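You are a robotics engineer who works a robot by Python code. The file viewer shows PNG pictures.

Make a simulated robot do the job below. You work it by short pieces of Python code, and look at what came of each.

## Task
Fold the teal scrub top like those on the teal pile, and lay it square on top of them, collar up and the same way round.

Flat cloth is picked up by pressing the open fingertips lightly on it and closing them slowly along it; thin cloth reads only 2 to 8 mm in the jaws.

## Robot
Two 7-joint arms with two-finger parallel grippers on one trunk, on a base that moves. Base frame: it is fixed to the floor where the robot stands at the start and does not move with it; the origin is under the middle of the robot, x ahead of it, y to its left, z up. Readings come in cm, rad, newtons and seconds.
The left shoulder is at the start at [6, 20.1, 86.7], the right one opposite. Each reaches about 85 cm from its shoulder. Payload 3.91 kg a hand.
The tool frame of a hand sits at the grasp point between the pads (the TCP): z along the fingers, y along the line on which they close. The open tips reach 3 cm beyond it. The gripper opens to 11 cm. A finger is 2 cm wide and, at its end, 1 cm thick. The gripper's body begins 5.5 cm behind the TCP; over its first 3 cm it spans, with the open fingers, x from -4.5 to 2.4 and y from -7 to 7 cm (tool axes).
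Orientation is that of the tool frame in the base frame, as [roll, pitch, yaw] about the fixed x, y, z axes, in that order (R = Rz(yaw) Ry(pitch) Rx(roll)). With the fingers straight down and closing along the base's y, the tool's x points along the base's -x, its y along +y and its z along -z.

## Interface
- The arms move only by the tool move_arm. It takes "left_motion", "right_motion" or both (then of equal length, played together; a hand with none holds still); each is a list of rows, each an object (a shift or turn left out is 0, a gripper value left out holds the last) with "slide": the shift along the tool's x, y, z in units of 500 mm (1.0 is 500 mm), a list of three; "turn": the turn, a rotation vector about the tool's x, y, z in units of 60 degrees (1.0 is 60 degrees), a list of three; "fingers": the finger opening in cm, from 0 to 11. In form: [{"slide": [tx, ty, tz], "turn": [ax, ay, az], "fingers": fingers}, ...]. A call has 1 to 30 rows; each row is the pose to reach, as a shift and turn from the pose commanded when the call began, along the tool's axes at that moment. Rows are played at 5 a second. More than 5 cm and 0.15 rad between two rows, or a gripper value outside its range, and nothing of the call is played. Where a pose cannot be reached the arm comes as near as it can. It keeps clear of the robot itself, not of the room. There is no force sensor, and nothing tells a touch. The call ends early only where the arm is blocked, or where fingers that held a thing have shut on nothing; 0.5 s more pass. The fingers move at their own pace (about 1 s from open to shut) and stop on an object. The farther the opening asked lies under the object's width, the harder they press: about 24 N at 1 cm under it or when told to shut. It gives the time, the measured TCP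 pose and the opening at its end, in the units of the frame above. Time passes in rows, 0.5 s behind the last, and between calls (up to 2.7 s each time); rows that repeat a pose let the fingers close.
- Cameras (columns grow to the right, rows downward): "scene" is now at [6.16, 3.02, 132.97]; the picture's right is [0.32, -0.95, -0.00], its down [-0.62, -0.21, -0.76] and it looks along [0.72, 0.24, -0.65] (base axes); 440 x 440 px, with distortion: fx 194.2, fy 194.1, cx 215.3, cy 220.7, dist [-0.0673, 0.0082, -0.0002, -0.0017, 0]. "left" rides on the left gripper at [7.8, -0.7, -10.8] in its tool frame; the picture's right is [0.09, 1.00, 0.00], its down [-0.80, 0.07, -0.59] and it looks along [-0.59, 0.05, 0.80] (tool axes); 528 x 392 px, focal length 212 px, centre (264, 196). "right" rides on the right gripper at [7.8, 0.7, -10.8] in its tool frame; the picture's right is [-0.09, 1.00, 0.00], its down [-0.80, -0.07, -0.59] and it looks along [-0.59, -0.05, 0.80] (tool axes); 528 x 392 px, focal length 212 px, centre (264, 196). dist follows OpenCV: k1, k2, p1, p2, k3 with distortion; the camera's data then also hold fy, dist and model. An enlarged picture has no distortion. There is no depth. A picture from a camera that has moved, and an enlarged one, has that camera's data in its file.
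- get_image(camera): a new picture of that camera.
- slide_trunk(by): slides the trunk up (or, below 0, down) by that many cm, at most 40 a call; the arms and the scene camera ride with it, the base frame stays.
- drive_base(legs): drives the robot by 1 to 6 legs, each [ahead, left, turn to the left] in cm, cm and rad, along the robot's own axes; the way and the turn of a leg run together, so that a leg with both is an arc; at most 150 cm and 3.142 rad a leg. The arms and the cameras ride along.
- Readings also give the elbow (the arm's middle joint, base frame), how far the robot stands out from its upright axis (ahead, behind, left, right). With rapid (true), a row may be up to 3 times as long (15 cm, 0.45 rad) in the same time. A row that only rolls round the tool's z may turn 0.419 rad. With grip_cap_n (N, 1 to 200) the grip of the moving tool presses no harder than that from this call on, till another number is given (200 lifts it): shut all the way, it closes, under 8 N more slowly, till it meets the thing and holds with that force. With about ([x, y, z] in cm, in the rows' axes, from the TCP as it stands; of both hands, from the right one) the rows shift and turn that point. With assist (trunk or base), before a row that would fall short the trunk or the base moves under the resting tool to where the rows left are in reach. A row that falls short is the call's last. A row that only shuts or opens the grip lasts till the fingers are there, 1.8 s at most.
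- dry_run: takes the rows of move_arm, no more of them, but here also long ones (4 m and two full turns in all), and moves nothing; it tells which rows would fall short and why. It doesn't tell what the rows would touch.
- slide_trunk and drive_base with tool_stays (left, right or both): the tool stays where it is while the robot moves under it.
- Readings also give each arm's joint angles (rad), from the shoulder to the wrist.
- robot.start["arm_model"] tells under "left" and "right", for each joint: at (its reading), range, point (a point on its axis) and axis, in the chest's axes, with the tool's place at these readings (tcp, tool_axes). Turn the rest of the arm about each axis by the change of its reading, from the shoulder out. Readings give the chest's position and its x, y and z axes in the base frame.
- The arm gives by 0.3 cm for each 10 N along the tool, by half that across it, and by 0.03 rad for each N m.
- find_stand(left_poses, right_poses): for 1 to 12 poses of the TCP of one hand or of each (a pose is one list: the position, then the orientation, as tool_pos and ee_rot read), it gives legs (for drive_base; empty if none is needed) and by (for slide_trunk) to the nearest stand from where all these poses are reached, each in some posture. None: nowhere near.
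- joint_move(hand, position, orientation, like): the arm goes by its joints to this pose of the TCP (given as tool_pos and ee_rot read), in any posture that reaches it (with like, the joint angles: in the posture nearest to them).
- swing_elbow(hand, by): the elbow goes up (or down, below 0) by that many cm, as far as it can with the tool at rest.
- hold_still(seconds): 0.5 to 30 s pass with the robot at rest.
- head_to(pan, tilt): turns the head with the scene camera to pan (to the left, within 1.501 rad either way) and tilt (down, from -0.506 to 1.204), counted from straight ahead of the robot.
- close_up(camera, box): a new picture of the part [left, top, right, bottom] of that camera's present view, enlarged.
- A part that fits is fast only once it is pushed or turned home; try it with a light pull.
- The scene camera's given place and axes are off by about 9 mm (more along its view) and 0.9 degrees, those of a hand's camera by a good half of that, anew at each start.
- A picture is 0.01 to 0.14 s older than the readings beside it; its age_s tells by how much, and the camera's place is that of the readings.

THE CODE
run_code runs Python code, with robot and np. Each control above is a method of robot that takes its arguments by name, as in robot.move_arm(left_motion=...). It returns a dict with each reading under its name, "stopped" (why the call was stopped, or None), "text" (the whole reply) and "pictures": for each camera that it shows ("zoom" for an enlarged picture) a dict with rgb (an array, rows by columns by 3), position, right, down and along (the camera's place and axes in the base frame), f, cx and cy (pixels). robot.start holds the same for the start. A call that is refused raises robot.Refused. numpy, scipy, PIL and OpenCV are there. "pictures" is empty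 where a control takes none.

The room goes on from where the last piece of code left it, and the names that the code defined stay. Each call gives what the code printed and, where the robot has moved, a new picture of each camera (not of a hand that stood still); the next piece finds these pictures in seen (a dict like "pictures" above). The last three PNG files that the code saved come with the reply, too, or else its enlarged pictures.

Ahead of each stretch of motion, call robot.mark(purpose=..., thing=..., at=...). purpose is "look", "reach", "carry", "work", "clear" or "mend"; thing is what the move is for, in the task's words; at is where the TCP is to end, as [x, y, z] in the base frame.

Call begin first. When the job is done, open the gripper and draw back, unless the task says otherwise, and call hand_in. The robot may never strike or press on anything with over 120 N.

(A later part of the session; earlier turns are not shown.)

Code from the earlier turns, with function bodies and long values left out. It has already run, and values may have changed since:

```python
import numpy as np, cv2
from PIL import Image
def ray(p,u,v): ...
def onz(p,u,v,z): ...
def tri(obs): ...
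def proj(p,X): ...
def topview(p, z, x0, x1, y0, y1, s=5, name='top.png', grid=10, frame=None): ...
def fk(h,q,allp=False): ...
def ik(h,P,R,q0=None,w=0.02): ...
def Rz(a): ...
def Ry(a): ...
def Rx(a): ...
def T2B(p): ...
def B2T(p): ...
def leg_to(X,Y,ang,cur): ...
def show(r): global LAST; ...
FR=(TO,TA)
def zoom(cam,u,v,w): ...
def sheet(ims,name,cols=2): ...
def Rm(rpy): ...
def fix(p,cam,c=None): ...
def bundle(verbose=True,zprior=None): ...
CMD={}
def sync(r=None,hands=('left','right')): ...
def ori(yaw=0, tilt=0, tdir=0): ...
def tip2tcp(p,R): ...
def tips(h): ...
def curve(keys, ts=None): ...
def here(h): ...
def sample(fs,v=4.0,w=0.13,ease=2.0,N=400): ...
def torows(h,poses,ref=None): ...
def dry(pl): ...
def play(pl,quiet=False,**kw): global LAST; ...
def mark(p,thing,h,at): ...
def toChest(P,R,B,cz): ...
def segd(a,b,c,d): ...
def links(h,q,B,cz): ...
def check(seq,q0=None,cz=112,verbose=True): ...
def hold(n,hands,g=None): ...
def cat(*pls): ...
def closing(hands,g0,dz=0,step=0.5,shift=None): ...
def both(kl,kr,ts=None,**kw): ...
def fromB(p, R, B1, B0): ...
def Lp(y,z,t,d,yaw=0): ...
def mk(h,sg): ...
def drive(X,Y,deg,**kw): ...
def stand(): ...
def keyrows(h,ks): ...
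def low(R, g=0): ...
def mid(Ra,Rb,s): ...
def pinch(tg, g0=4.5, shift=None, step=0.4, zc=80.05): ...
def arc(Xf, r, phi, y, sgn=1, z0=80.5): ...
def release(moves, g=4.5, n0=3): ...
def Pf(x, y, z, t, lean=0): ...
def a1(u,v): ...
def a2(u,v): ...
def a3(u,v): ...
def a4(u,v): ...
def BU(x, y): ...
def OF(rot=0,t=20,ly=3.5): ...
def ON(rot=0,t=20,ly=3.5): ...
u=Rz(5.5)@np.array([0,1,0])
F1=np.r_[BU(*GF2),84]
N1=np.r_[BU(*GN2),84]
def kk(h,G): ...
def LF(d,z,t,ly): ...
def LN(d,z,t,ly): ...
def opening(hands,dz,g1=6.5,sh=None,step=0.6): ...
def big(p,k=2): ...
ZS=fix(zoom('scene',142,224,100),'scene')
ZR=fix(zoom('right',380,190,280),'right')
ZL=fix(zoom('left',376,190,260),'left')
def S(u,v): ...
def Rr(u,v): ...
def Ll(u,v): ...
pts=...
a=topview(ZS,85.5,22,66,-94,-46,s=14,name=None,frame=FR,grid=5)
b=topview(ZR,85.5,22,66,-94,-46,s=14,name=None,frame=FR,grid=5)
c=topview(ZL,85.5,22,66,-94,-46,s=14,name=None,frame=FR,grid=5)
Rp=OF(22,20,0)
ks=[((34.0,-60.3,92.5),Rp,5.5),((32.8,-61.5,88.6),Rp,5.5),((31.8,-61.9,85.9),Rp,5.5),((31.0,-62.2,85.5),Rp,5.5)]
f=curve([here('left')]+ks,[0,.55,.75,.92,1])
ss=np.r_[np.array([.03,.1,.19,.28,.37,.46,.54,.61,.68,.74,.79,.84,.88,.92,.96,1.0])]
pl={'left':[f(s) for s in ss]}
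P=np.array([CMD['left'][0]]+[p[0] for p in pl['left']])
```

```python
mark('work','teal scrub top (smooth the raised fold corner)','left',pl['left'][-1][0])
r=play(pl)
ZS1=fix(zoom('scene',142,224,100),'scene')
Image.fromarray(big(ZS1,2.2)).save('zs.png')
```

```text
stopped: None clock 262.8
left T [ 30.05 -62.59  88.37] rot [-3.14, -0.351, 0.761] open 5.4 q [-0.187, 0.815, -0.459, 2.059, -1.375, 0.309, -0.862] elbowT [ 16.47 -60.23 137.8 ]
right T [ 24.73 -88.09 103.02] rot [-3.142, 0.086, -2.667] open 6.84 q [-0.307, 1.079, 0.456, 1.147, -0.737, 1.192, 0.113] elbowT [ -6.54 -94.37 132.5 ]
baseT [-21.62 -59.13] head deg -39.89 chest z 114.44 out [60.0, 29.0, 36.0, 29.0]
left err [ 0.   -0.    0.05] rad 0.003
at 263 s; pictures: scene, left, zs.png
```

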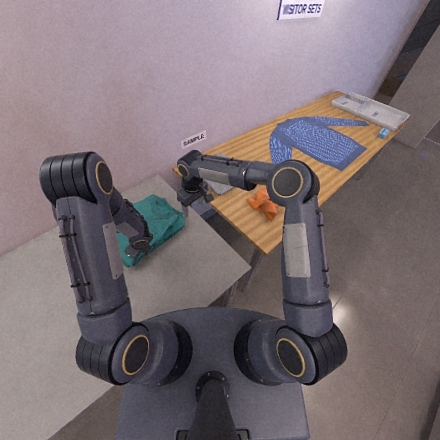

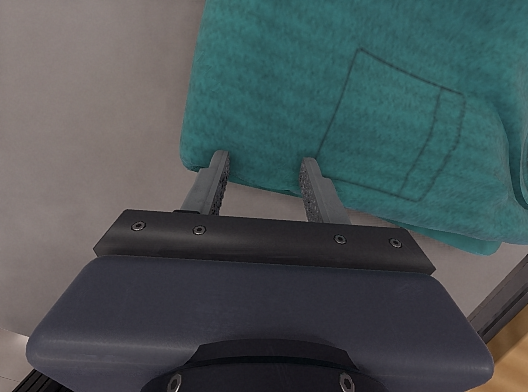

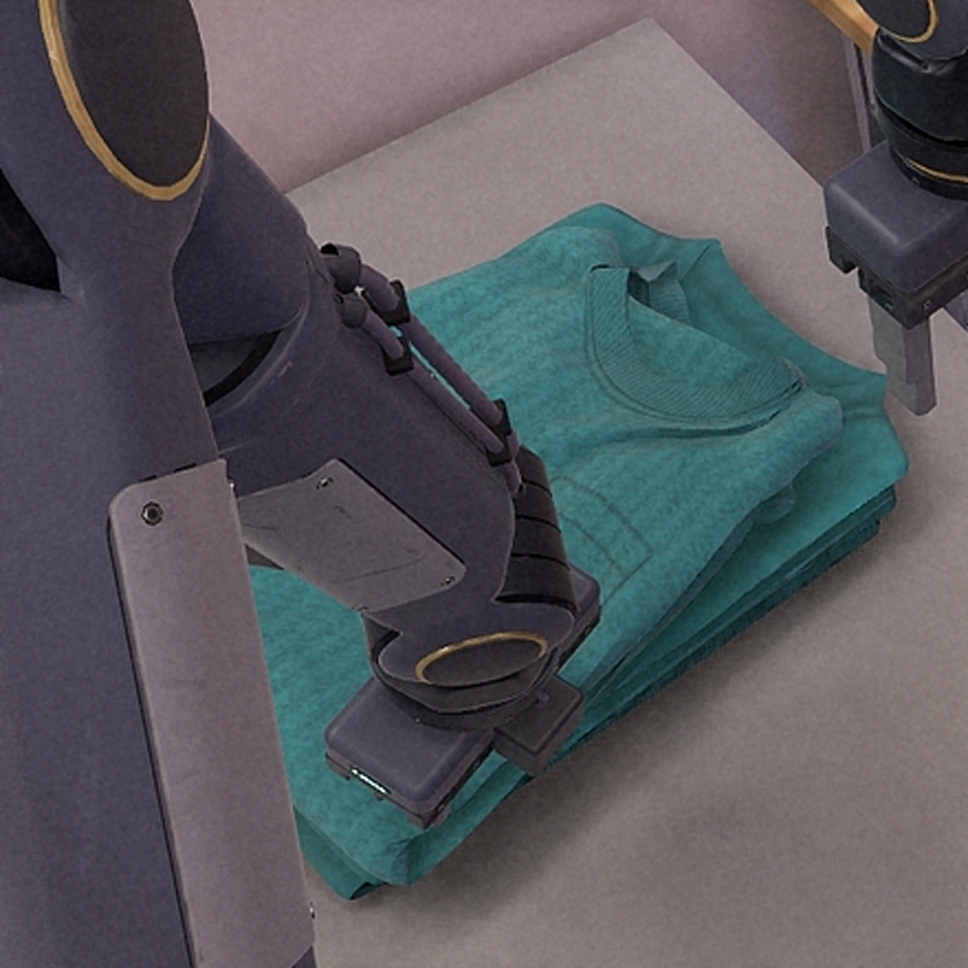

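```python
ZR1=fix(zoom('right',380,190,280),'right');PL1=fix(robot.get_image(camera='left')['pictures']['left'],'left')
Image.fromarray(big(ZR1,2)).save('zr.png')
a=topview(PL1,85.5,22,66,-94,-46,s=14,name=None,frame=FR,grid=5)
b=topview(ZR1,85.5,22,66,-94,-46,s=14,name=None,frame=FR,grid=5)
sheet([a,b],'t.png',2)
```

```text
at 263 s; pictures: zr.png, t.png
```

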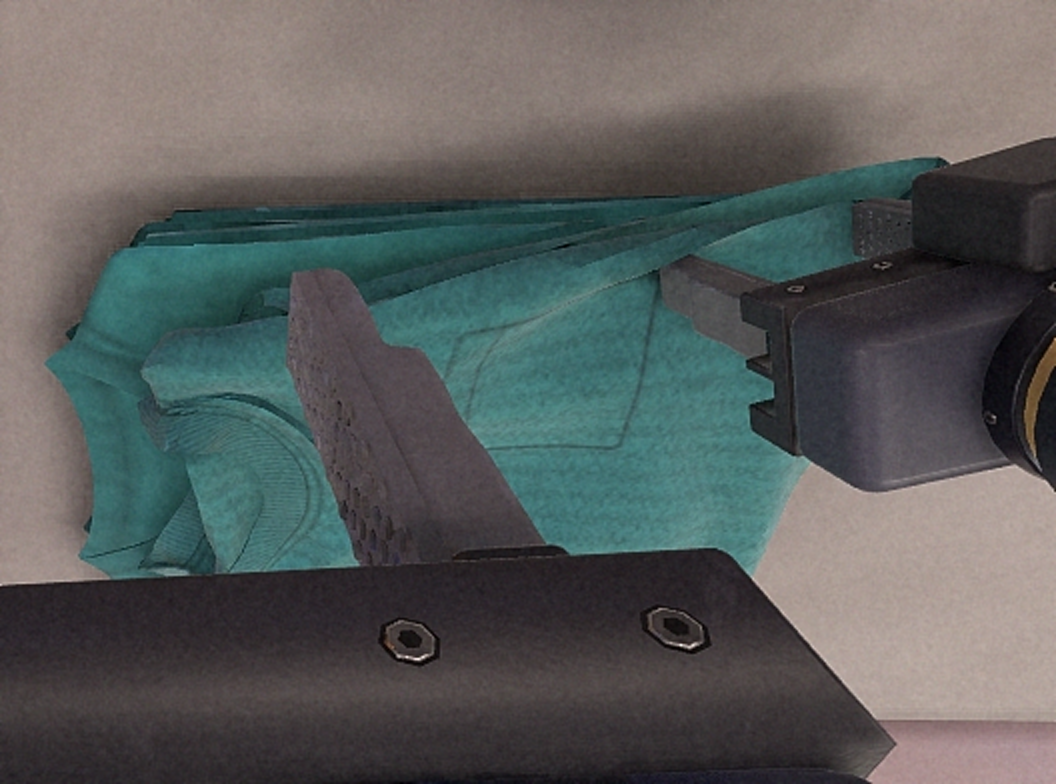

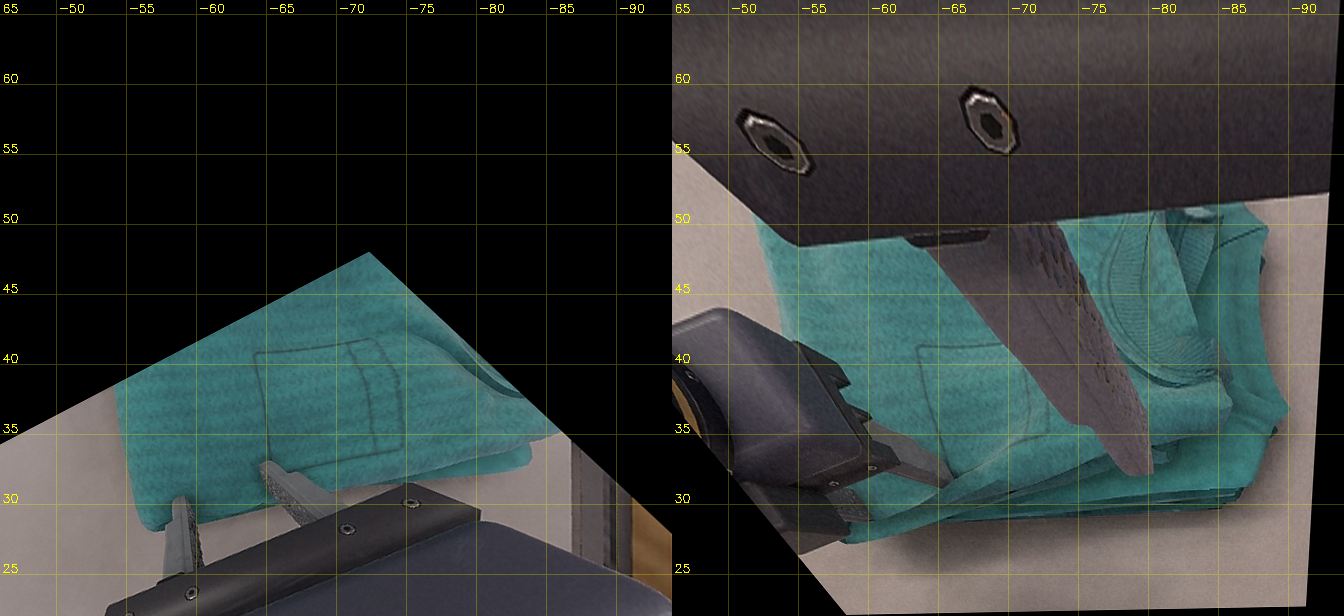

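```python
ks=[((30.9,-62.2,87.5),Rp,5.5),((31.5,-62.5,93.0),Rp,5.5)]
f=curve([here('left')]+ks,[0,.4,1])
pl={'left':[f(s) for s in (.1,.25,.45,.65,.85,1)]}
mark('clear','teal scrub top','left',pl['left'][-1][0])
r=play(pl)
ZS2=fix(zoom('scene',142,224,100),'scene');ZR2=fix(zoom('right',380,190,280),'right');PL2=fix(robot.get_image(camera='left')['pictures']['left'],'left')
Image.fromarray(big(ZS2,2.2)).save('zs.png');Image.fromarray(big(ZR2,2)).save('zr.png')
```

```text
stopped: None clock 264.7
left T [ 30.52 -62.89  95.87] rot [-3.14, -0.349, 0.761] open 5.4 q [-0.126, 0.559, -0.291, 2.063, -1.087, 0.543, -1.237] elbowT [ 14.08 -52.94 142.2 ]
right T [ 24.77 -88.1  103.01] rot [3.14, 0.086, -2.669] open 6.84 q [-0.307, 1.08, 0.456, 1.145, -0.737, 1.194, 0.112] elbowT [ -6.54 -94.37 132.5 ]
baseT [-21.62 -59.13] head deg -39.89 chest z 114.44 out [60.0, 29.0, 36.0, 29.0]
left err [-0.03 -0.01  0.05] rad 0.003
at 265 s; pictures: scene, left, zs.png, zr.png
```

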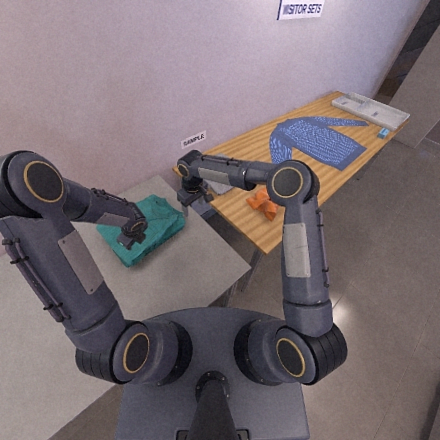

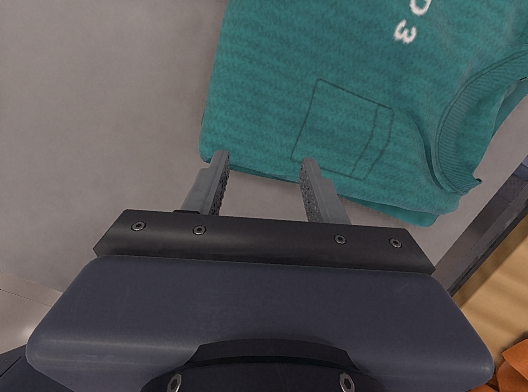

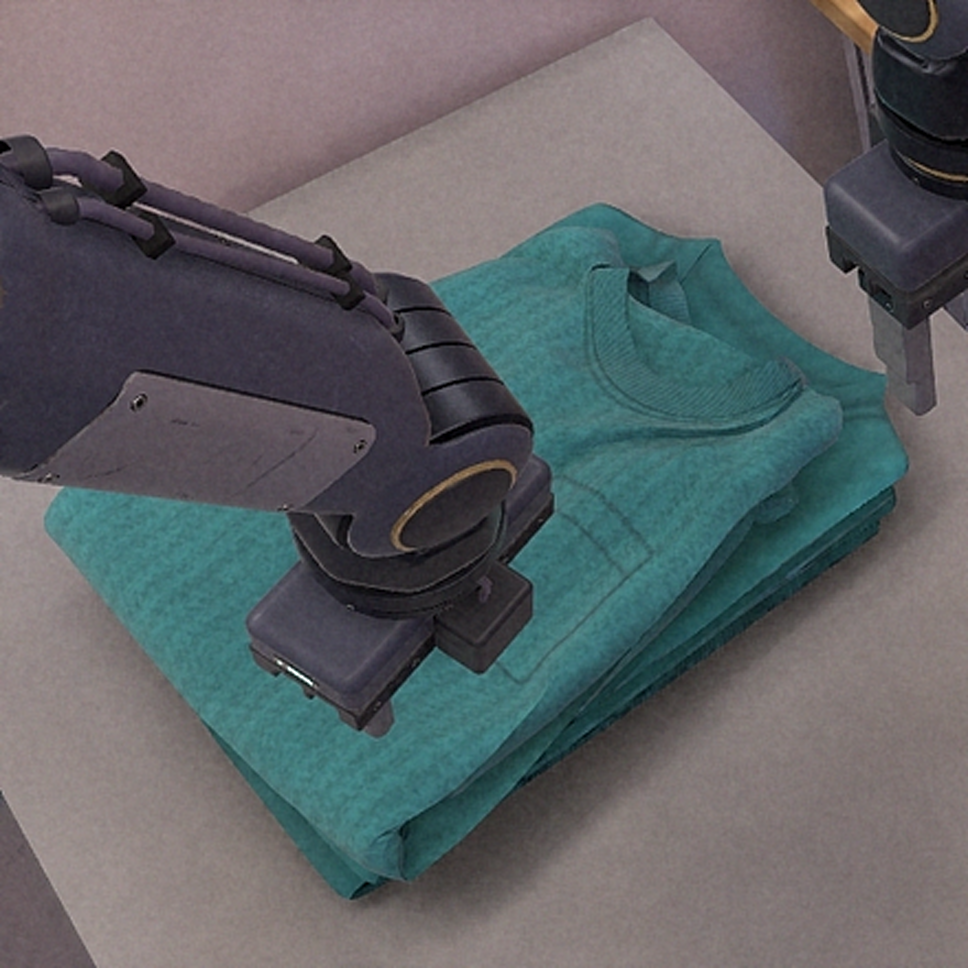

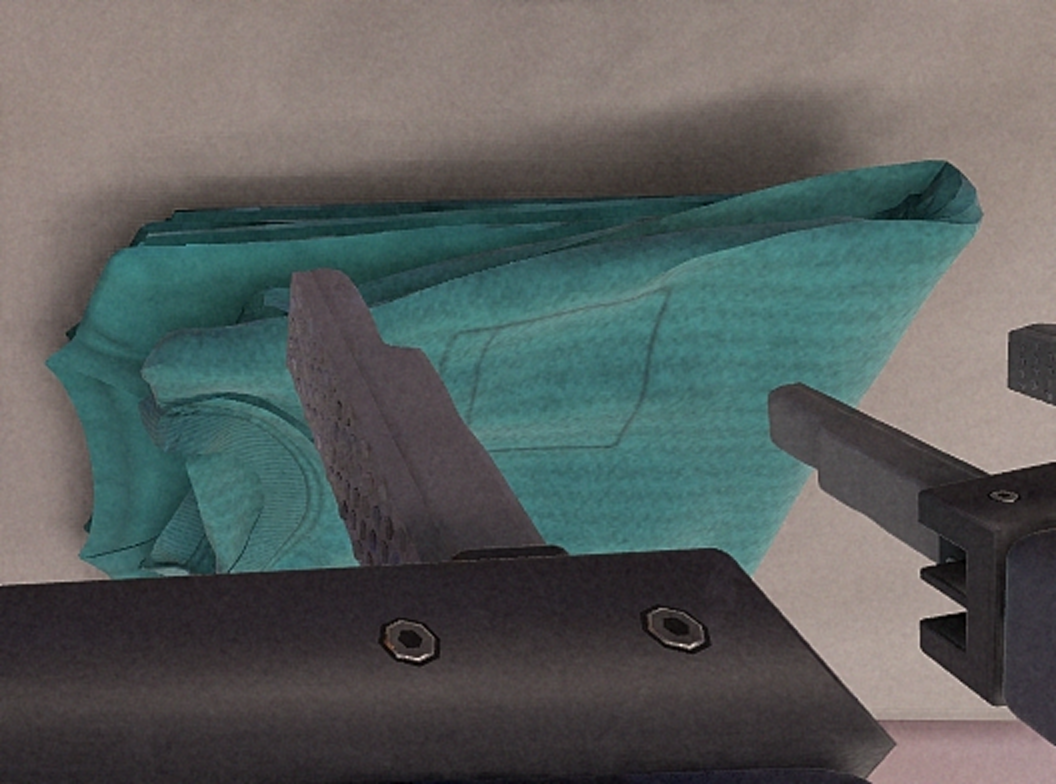

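```python
def S2(u,v): return (ZS2,(u+.5)/2.2-.5,(v+.5)/2.2-.5)
def R2(u,v): return (ZR2,(u+.5)/2-.5,(v+.5)/2-.5)
pts={'loop top':[S2(403,826),R2(975,222)],'loop low':[S2(408,880),R2(945,160)],'pocket bn':[S2(520,684),R2(668,288),(PL2,291,159)],'pocket tn':[S2(655,553),R2(456,333),(PL2,363,181)],'pocket bf':[R2(617,446),(PL2,319,80)],'pocket tf':[S2(565,478),(PL2,393,108)]}
for k,o in pts.items():
    X,e=tri(o);print(k,B2T(X).round(1),np.round(e,2))
ZL2=fix(zoom('left',440,130,200),'left');ZR2b=fix(zoom('right',295,225,120),'right');ZS2b=fix(zoom('scene',165,210,56),'scene')
Image.fromarray(big(ZL2,2)).save('zl.png');Image.fromarray(big(ZR2b,2)).save('zr.png');Image.fromarray(big(ZS2b,2)).save('zs.png')
```

```text
loop top [ 28.4 -58.1  87.7] [0.19 0.19]
loop low [ 27.7 -56.9  84.4] [0.02 0.02]
pocket bn [ 32.6 -65.4  85.6] [0.04 0.08 0.06]
pocket tn [ 34.1 -73.7  86.6] [0.08 0.1  0.16]
pocket bf [ 40.6 -64.1  86.1] [0.07 0.07]
pocket tf [ 42.3 -72.8  84.8] [0.03 0.03]
at 265 s; pictures: zl.png, zr.png, zs.png
```

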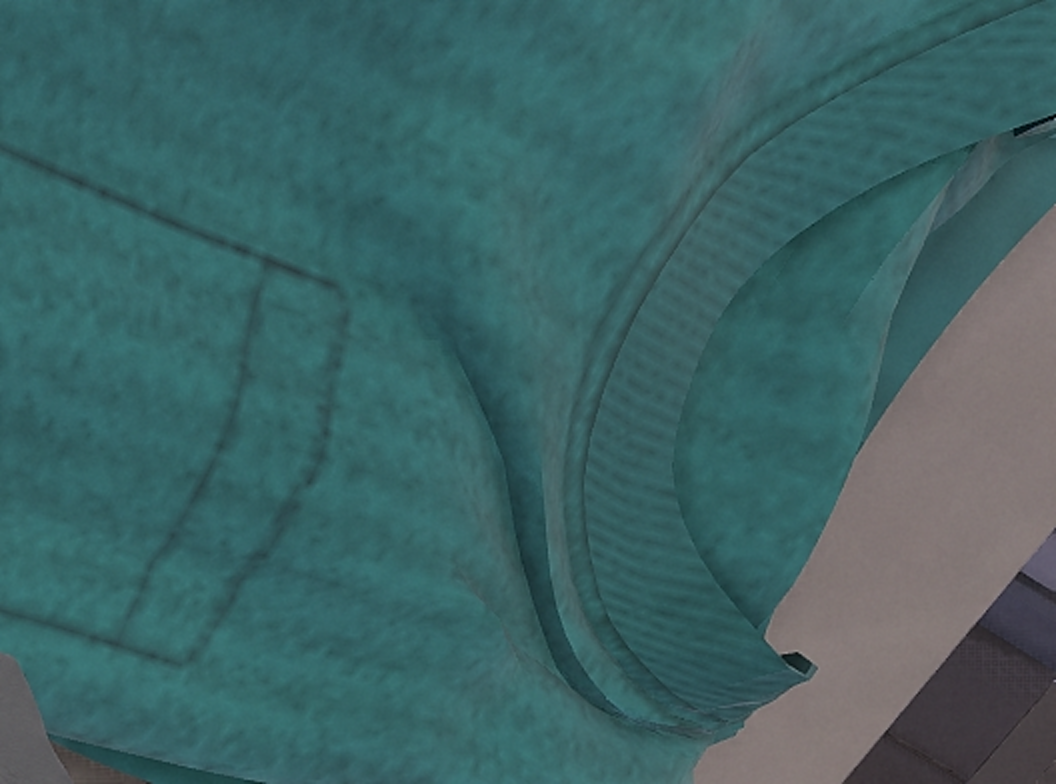

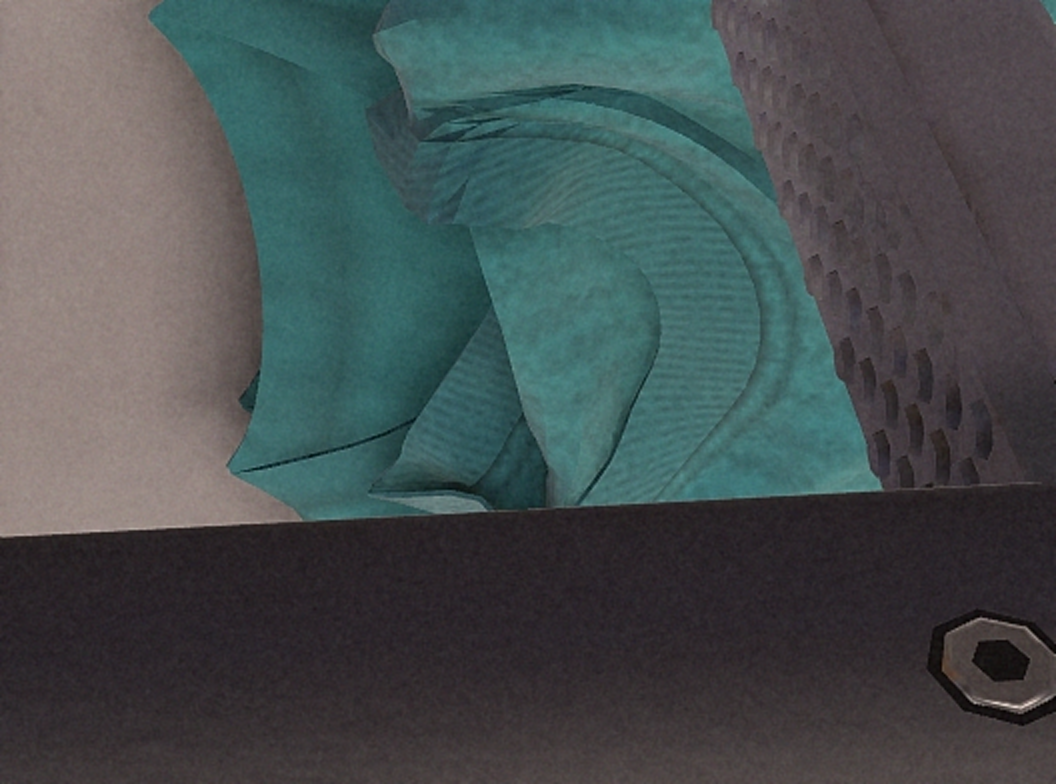

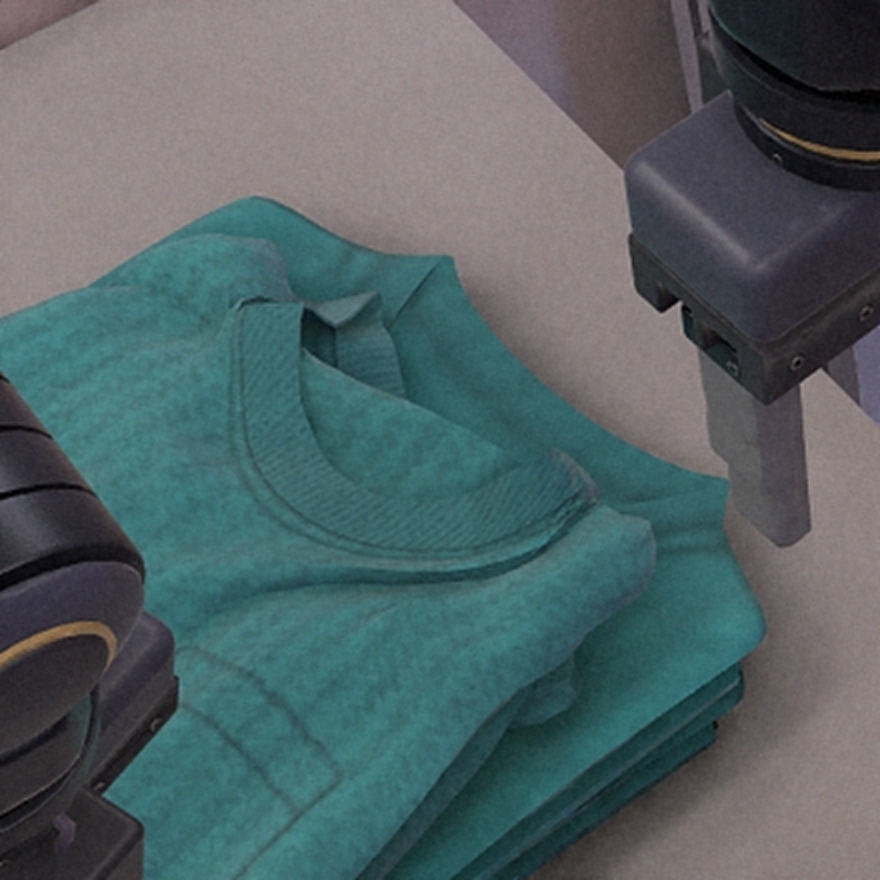

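```python
print(F1,N1,u)
ex=np.array([np.cos(np.radians(6)),np.sin(np.radians(6)),0])
g=3.5
def plan(tl,tr=5):
    Rl=OF(6,tl,0);Rr_=ON(6,tr,0)
    Fp=np.array([54.7,-78.9,0]);Np=np.array([37.0,-81.3,0])
    z=lambda p,h:np.array([p[0],p[1],h])
    kl=[((44,-70,95),mid(CMD['left'][1],Rl,.55),4.5),(z(Fp,91.5),Rl,g),(z(Fp,89.3),Rl,g)]
    kr=[((29,-86,97.5),Rr_,5.5),(z(Np,91.5),Rr_,g),(z(Np,89.3),Rr_,g)]
    return both(kl,kr,[0,.4,.85,1],v=3.5,w=.12,ease=2),Rl,Rr_,Fp,Np
for tl in (5,10,15):
    pl,Rl,Rr_,Fp,Np=plan(tl)
    ext={'left':keyrows('left',[((Fp[0],Fp[1],85.2),Rl,g),((Fp[0]+2,Fp[1]+.2,85.2),Rl,g)]),'right':keyrows('right',[((Np[0],Np[1],85.2),Rr_,g),((Np[0]-2.6,Np[1]-.3,85.2),Rr_,g)])}
    print(tl);d=dry(cat(pl,ext))
```

```text
[ 54.03 -79.66  84.  ] [ 37.41 -81.26  84.  ] [-0.1  1.   0. ]
5
14 rows; left hand would fall short: row 13, 14 (row 13: joint 4 at its end (1 is at the shoulder); short by 1.1 cm and 0.0 rad; no clear posture reaches the last pose from here; it does with the base 10.0 cm ahead and 0.0 to the left; it does with the tool turned by [0.244, -0.471, 0.0] rad about the base axes; with assist the robot looks for a place from which the rows are in reach)
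right hand would fall short: row 13 (row 13: joint 4 at its end (1 is at the shoulder); short by 1.1 cm and 0.0 rad; another posture of the arm reaches the last pose; with assist the robot looks for a place from which the rows are in reach)
10
14 rows; left hand would fall short: row 14 (row 14: joint 4 at its end (1 is at the shoulder); short by 0.4 cm and 0.0 rad; the last pose is in reach with the trunk moved by -5.0 cm; with assist the robot looks for a place from which the rows are in reach)
right hand would fall short: row 13 (row 13: joint 4 at its end (1 is at the shoulder); short by 1.1 cm and 0.0 rad; another posture of the arm reaches the last pose; with assist the robot looks for a place from which the rows are in reach)
15
14 rows; right hand would fall short: row 13 (row 13: joint 4 at its end (1 is at the shoulder); short by 1.1 cm and 0.0 rad; another posture of the arm reaches the last pose; with assist the robot looks for a place from which the rows are in reach)
at 265 s; pictures: scene
```

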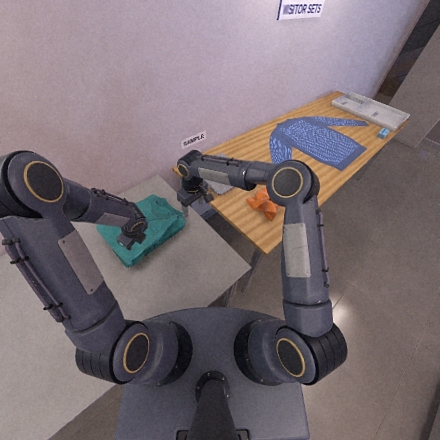

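```python
pl,Rl,Rr_,Fp,Np=plan(16,15)
ext={'left':keyrows('left',[((Fp[0],Fp[1],84.8),Rl,g),((Fp[0]+2.5,Fp[1]+.2,84.8),Rl,g)]),'right':keyrows('right',[((Np[0],Np[1],84.8),Rr_,g),((Np[0]-2.6,Np[1]-.3,84.8),Rr_,g)])}
d=dry(cat(pl,ext))
if 'every row' in d['text']:
    mark('reach','teal scrub top (shoulders, to smooth them)','right',pl['right'][-1][0])
    r=play(pl)
    PL3=fix(robot.get_image(camera='left')['pictures']['left'],'left');PR3=fix(robot.get_image(camera='right')['pictures']['right'],'right')
    a=topview(PL3,86,26,66,-94,-60,s=16,name=None,frame=FR,grid=5)
    b=topview(PR3,86,26,66,-94,-60,s=16,name=None,frame=FR,grid=5)
    sheet([a,b],'t.png',2)
```

```text
14 rows; every row is in reach
stopped: None clock 268.3
left T [ 53.91 -78.99  92.17] rot [-3.142, -0.278, 0.476] open 3.6 q [0.18, 1.237, 0.087, 0.665, -0.691, 1.033, -2.241] elbowT [ 25.57 -60.59 122.9 ]
right T [ 36.22 -81.28  92.27] rot [-3.138, 0.262, -2.66] open 3.46 q [-0.459, 1.503, 0.429, 0.707, -0.806, 1.002, 0.11] elbowT [  1.48 -87.64 121.7 ]
baseT [-21.62 -59.13] head deg -39.89 chest z 114.4 out [76.0, 29.0, 39.0, 29.0]
left err [ 0.04  0.   -0.01] rad 0.004
right err [-0.01  0.1   0.07] rad 0.004
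at 268 s; pictures: scene, right, left, t.png
```

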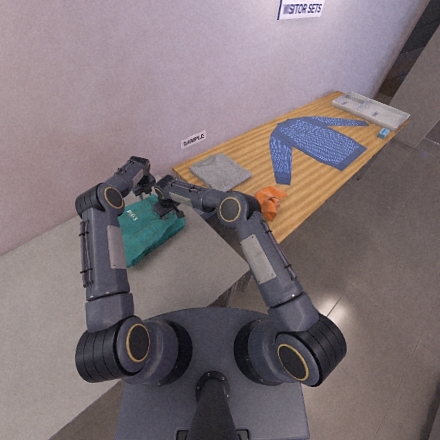

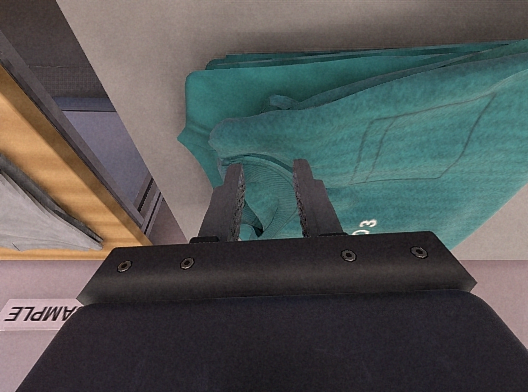

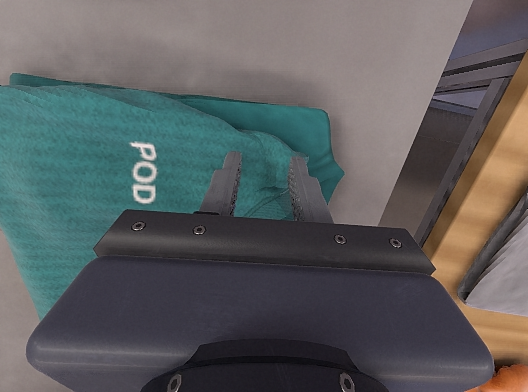

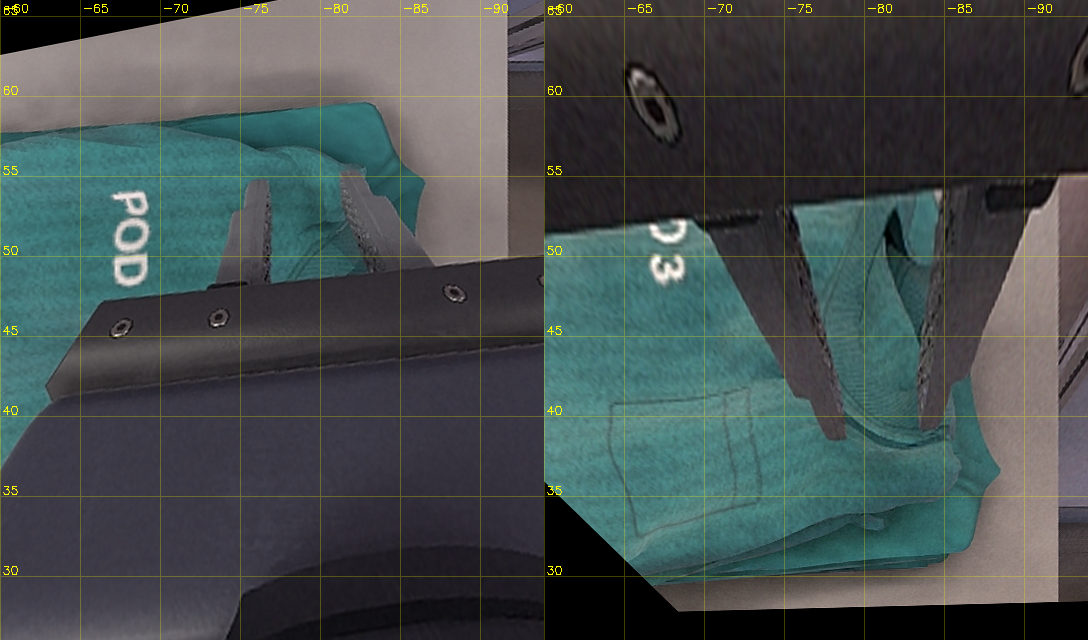

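```python
Fp=np.array([54.6,-78.3,0]);Np=np.array([36.5,-81.3,0])
z=lambda p,h:np.array([p[0],p[1],h])
fl=curve([here('left'),(z(Fp,87.2),Rl,g),(z(Fp+.3*ex,85.2),Rl,g)],[0,.5,1]);fr=curve([here('right'),(z(Np,87.2),Rr_,g),(z(Np-.5*ex,85.2),Rr_,g)],[0,.5,1])
ss=(.2,.45,.7,.88,1)
pl={'left':[fl(s) for s in ss],'right':[fr(s) for s in ss]}
mark('work','teal scrub top (smooth the shoulders outward)','right',pl['right'][-1][0]-2.4*ex)
r=play(pl)
PL4=fix(robot.get_image(camera='left')['pictures']['left'],'left');PR4=fix(robot.get_image(camera='right')['pictures']['right'],'right')
a=topview(PL4,85.3,26,66,-94,-60,s=16,name=None,frame=FR,grid=5)
b=topview(PR4,85.3,26,66,-94,-60,s=16,name=None,frame=FR,grid=5)
sheet([a,b],'t.png',2)
```

```text
stopped: None clock 269.9
left T [ 54.14 -78.38  88.14] rot [-3.14, -0.276, 0.476] open 3.5 q [0.208, 1.306, 0.079, 0.644, -0.696, 0.977, -2.241] elbowT [ 26.04 -60.77 120.4 ]
right T [ 35.22 -81.39  88.23] rot [-3.14, 0.262, -2.662] open 3.46 q [-0.435, 1.538, 0.394, 0.766, -0.822, 0.909, 0.14] elbowT [  1.61 -88.12 120.4 ]
baseT [-21.62 -59.13] head deg -39.89 chest z 114.41 out [75.0, 29.0, 40.0, 29.0]
left err [ 0.07 -0.02  0.06] rad 0.005
right err [-0.01  0.04  0.13] rad 0.002
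at 270 s; pictures: scene, right, left, t.png
```

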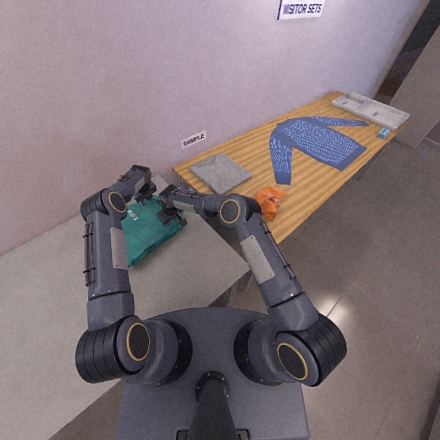

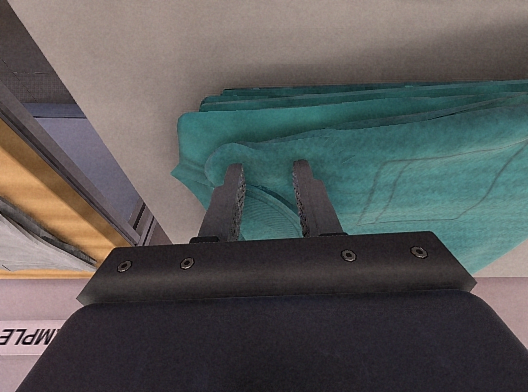

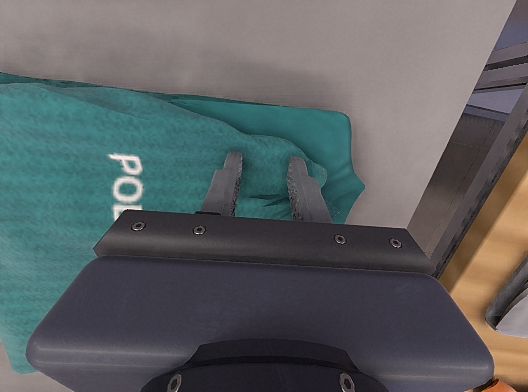

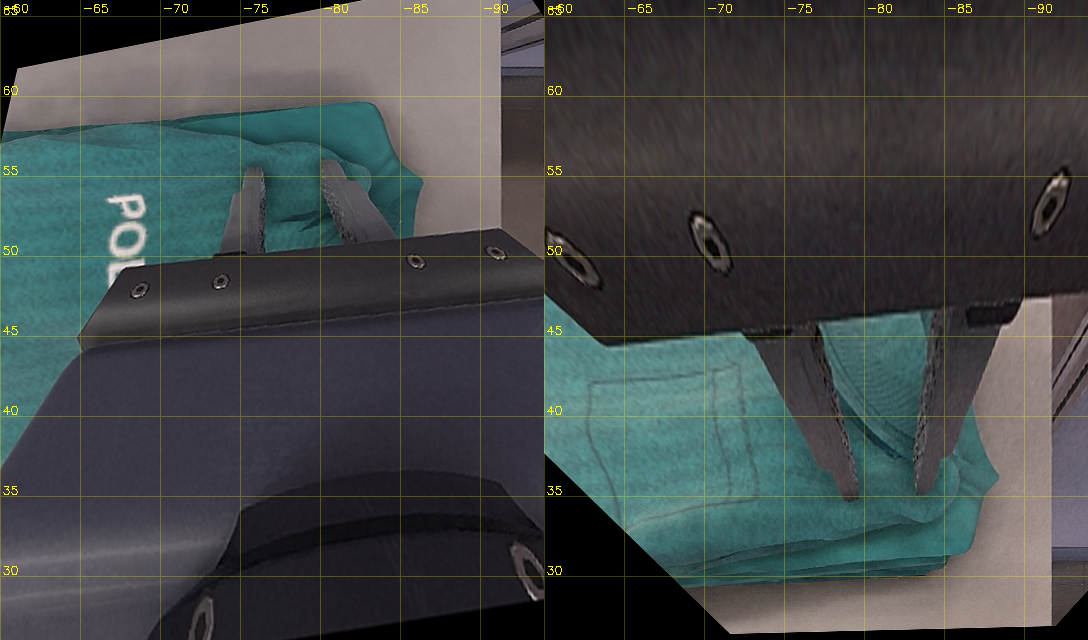

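```python
tl=tips('left');tr=tips('right')
dl=1.8*ex-0.4*u+[0,0,-.12];dr=-2.0*ex-0.3*u+[0,0,-.08]
ss=(.15,.4,.65,.87,1)
pl={'left':keyrows('left',[(tl+dl*s,Rl,g) for s in ss]),'right':keyrows('right',[(tr+dr*s,Rr_,g) for s in ss])}
r=play(pl)
PL5=fix(robot.get_image(camera='left')['pictures']['left'],'left');PR5=fix(robot.get_image(camera='right')['pictures']['right'],'right')
a=topview(PL5,85.3,26,66,-94,-60,s=16,name=None,frame=FR,grid=5)
b=topview(PR5,85.3,26,66,-94,-60,s=16,name=None,frame=FR,grid=5)
sheet([a,b],'t.png',2)
Image.fromarray(big(zoom('scene',142,224,100),2.2)).save('zs.png')
```

```text
stopped: None clock 274.8
left T [ 55.9  -78.56  87.98] rot [-3.14, -0.276, 0.476] open 3.5 q [0.216, 1.389, 0.099, 0.461, -0.679, 1.052, -2.321] elbowT [ 26.15 -61.57 117.7 ]
right T [ 33.28 -81.91  88.1 ] rot [-3.138, 0.262, -2.66] open 3.46 q [-0.391, 1.48, 0.407, 0.908, -0.881, 0.859, 0.204] elbowT [  0.7  -89.91 121.8 ]
baseT [-21.62 -59.13] head deg -39.89 chest z 114.46 out [77.0, 29.0, 41.0, 29.0]
left err [-0.01  0.    0.02] rad 0.005
right err [0.01 0.04 0.08] rad 0.004
at 275 s; pictures: scene, right, left, t.png, zs.png
```

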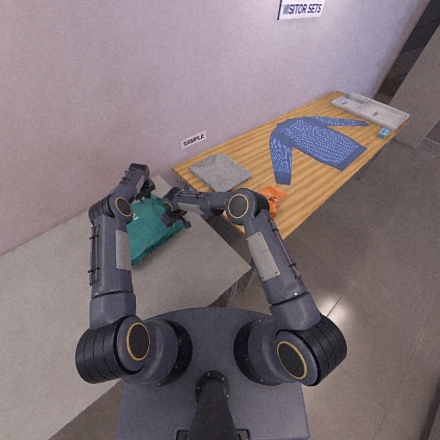

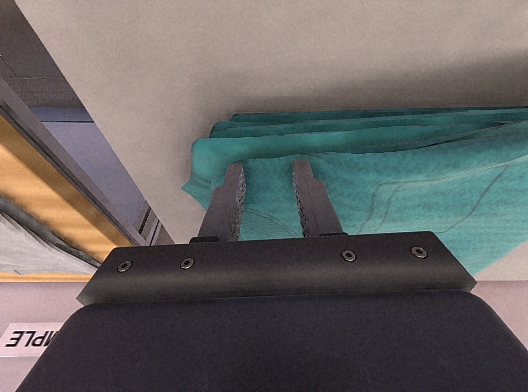

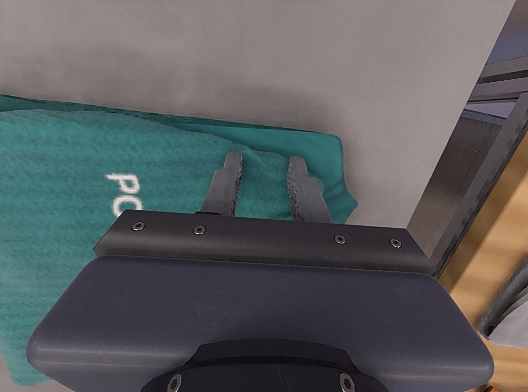

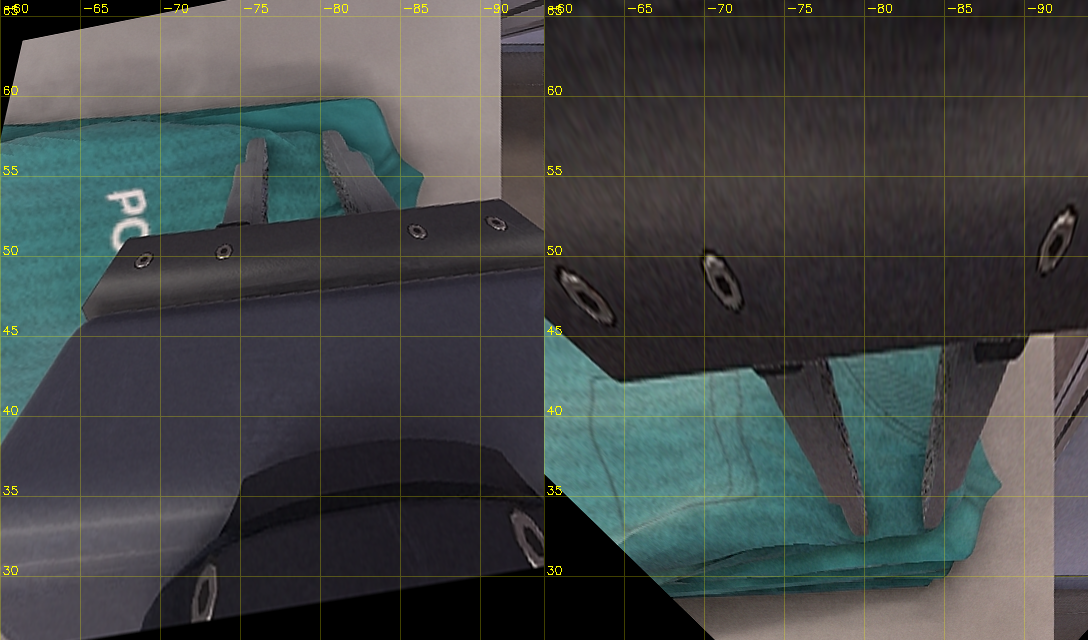

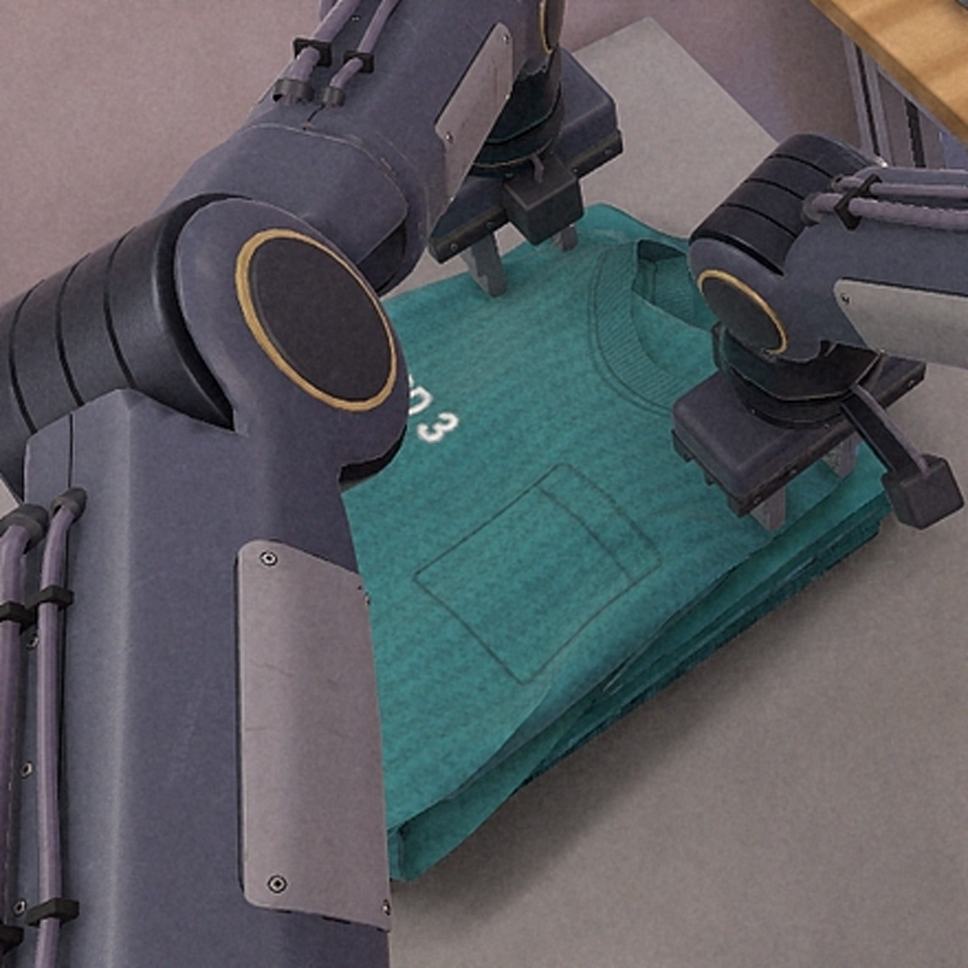

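```python
tl=tips('left');tr=tips('right')
kl=[(tl+[0,0,2.5],Rl,g),(tl+[-1.5,2,8],Rl,4.5),((46,-60,101),OF(25,15,0),6),((36,-42,103),OF(45,12,0),7)]
kr=[(tr+[0,0,2.5],Rr_,g),(tr+[-1.5,-.5,8],Rr_,4.5),((26,-85,98),ON(6,12,0),6),((20,-87,102),ON(6,10,0),7)]
p0={'left':keyrows('left',[(tl+[0,0,.6],Rl,g)]),'right':keyrows('right',[(tr+[0,0,.6],Rr_,g)])}
pl=both(kl,kr,[0,.15,.35,.7,1],v=3.8,w=.12,ease=3)
P=np.array([p[0]+3*p[1][:,2] for p in pl['left']]);print(P.round(1))
d=dry(pl)
if 'every row' in d['text']:
    mark('clear','teal scrub top','left',pl['left'][-1][0])
    r=play(pl)
    ZS6=fix(zoom('scene',142,224,100),'scene');ZR6=fix(zoom('right',380,200,280),'right');ZL6=fix(zoom('left',376,190,260),'left')
    Image.fromarray(big(ZS6,2.5)).save('zs.png');Image.fromarray(big(ZR6,2)).save('zr.png')
    a=topview(ZS6,85.5,22,66,-94,-46,s=14,name=None,frame=FR,grid=5)
    c=topview(ZL6,85.5,22,66,-94,-46,s=14,name=None,frame=FR,grid=5)
    sheet([a,c],'t.png',2)
```

```text
[[ 56.7 -78.5  85.7]
 [ 56.7 -78.5  87.4]
 [ 56.3 -77.9  90.2]
 [ 55.2 -76.4  93.2]
 [ 53.7 -74.   95.4]
 [ 52.1 -71.2  97.1]
 [ 50.5 -68.3  98.4]
 [ 48.9 -65.3  99.6]
 [ 47.2 -62.2 100.5]
 [ 45.5 -59.2 101.2]
 [ 43.8 -56.1 101.7]
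 [ 42.1 -52.9 102.2]
 [ 40.3 -49.8 102.6]
 [ 38.6 -46.7 102.8]
 [ 37.2 -44.1 103. ]
 [ 36.3 -42.5 103. ]
 [ 36.  -42.  103. ]]
17 rows; every row is in reach
stopped: None clock 279.5
left T [ 35.45 -42.35 105.96] rot [3.138, -0.208, 1.159] open 7.03 q [0.504, 0.155, -0.147, 1.878, -0.56, 0.817, -1.983] elbowT [  7.93 -39.88 145.1 ]
right T [ 19.46 -87.03 105.  ] rot [-3.14, 0.178, -2.662] open 6.86 q [-0.234, 0.874, 0.492, 1.485, -0.764, 1.011, 0.22] elbowT [-12.01 -95.98 137.  ]
baseT [-21.62 -59.13] head deg -39.89 chest z 114.54 out [55.0, 29.0, 57.0, 29.0]
left err [-0.11  0.09  0.03] rad 0.004
right err [-0.02  0.03  0.05] rad 0.004
at 280 s; pictures: scene, right, left, zs.png, zr.png, t.png
```

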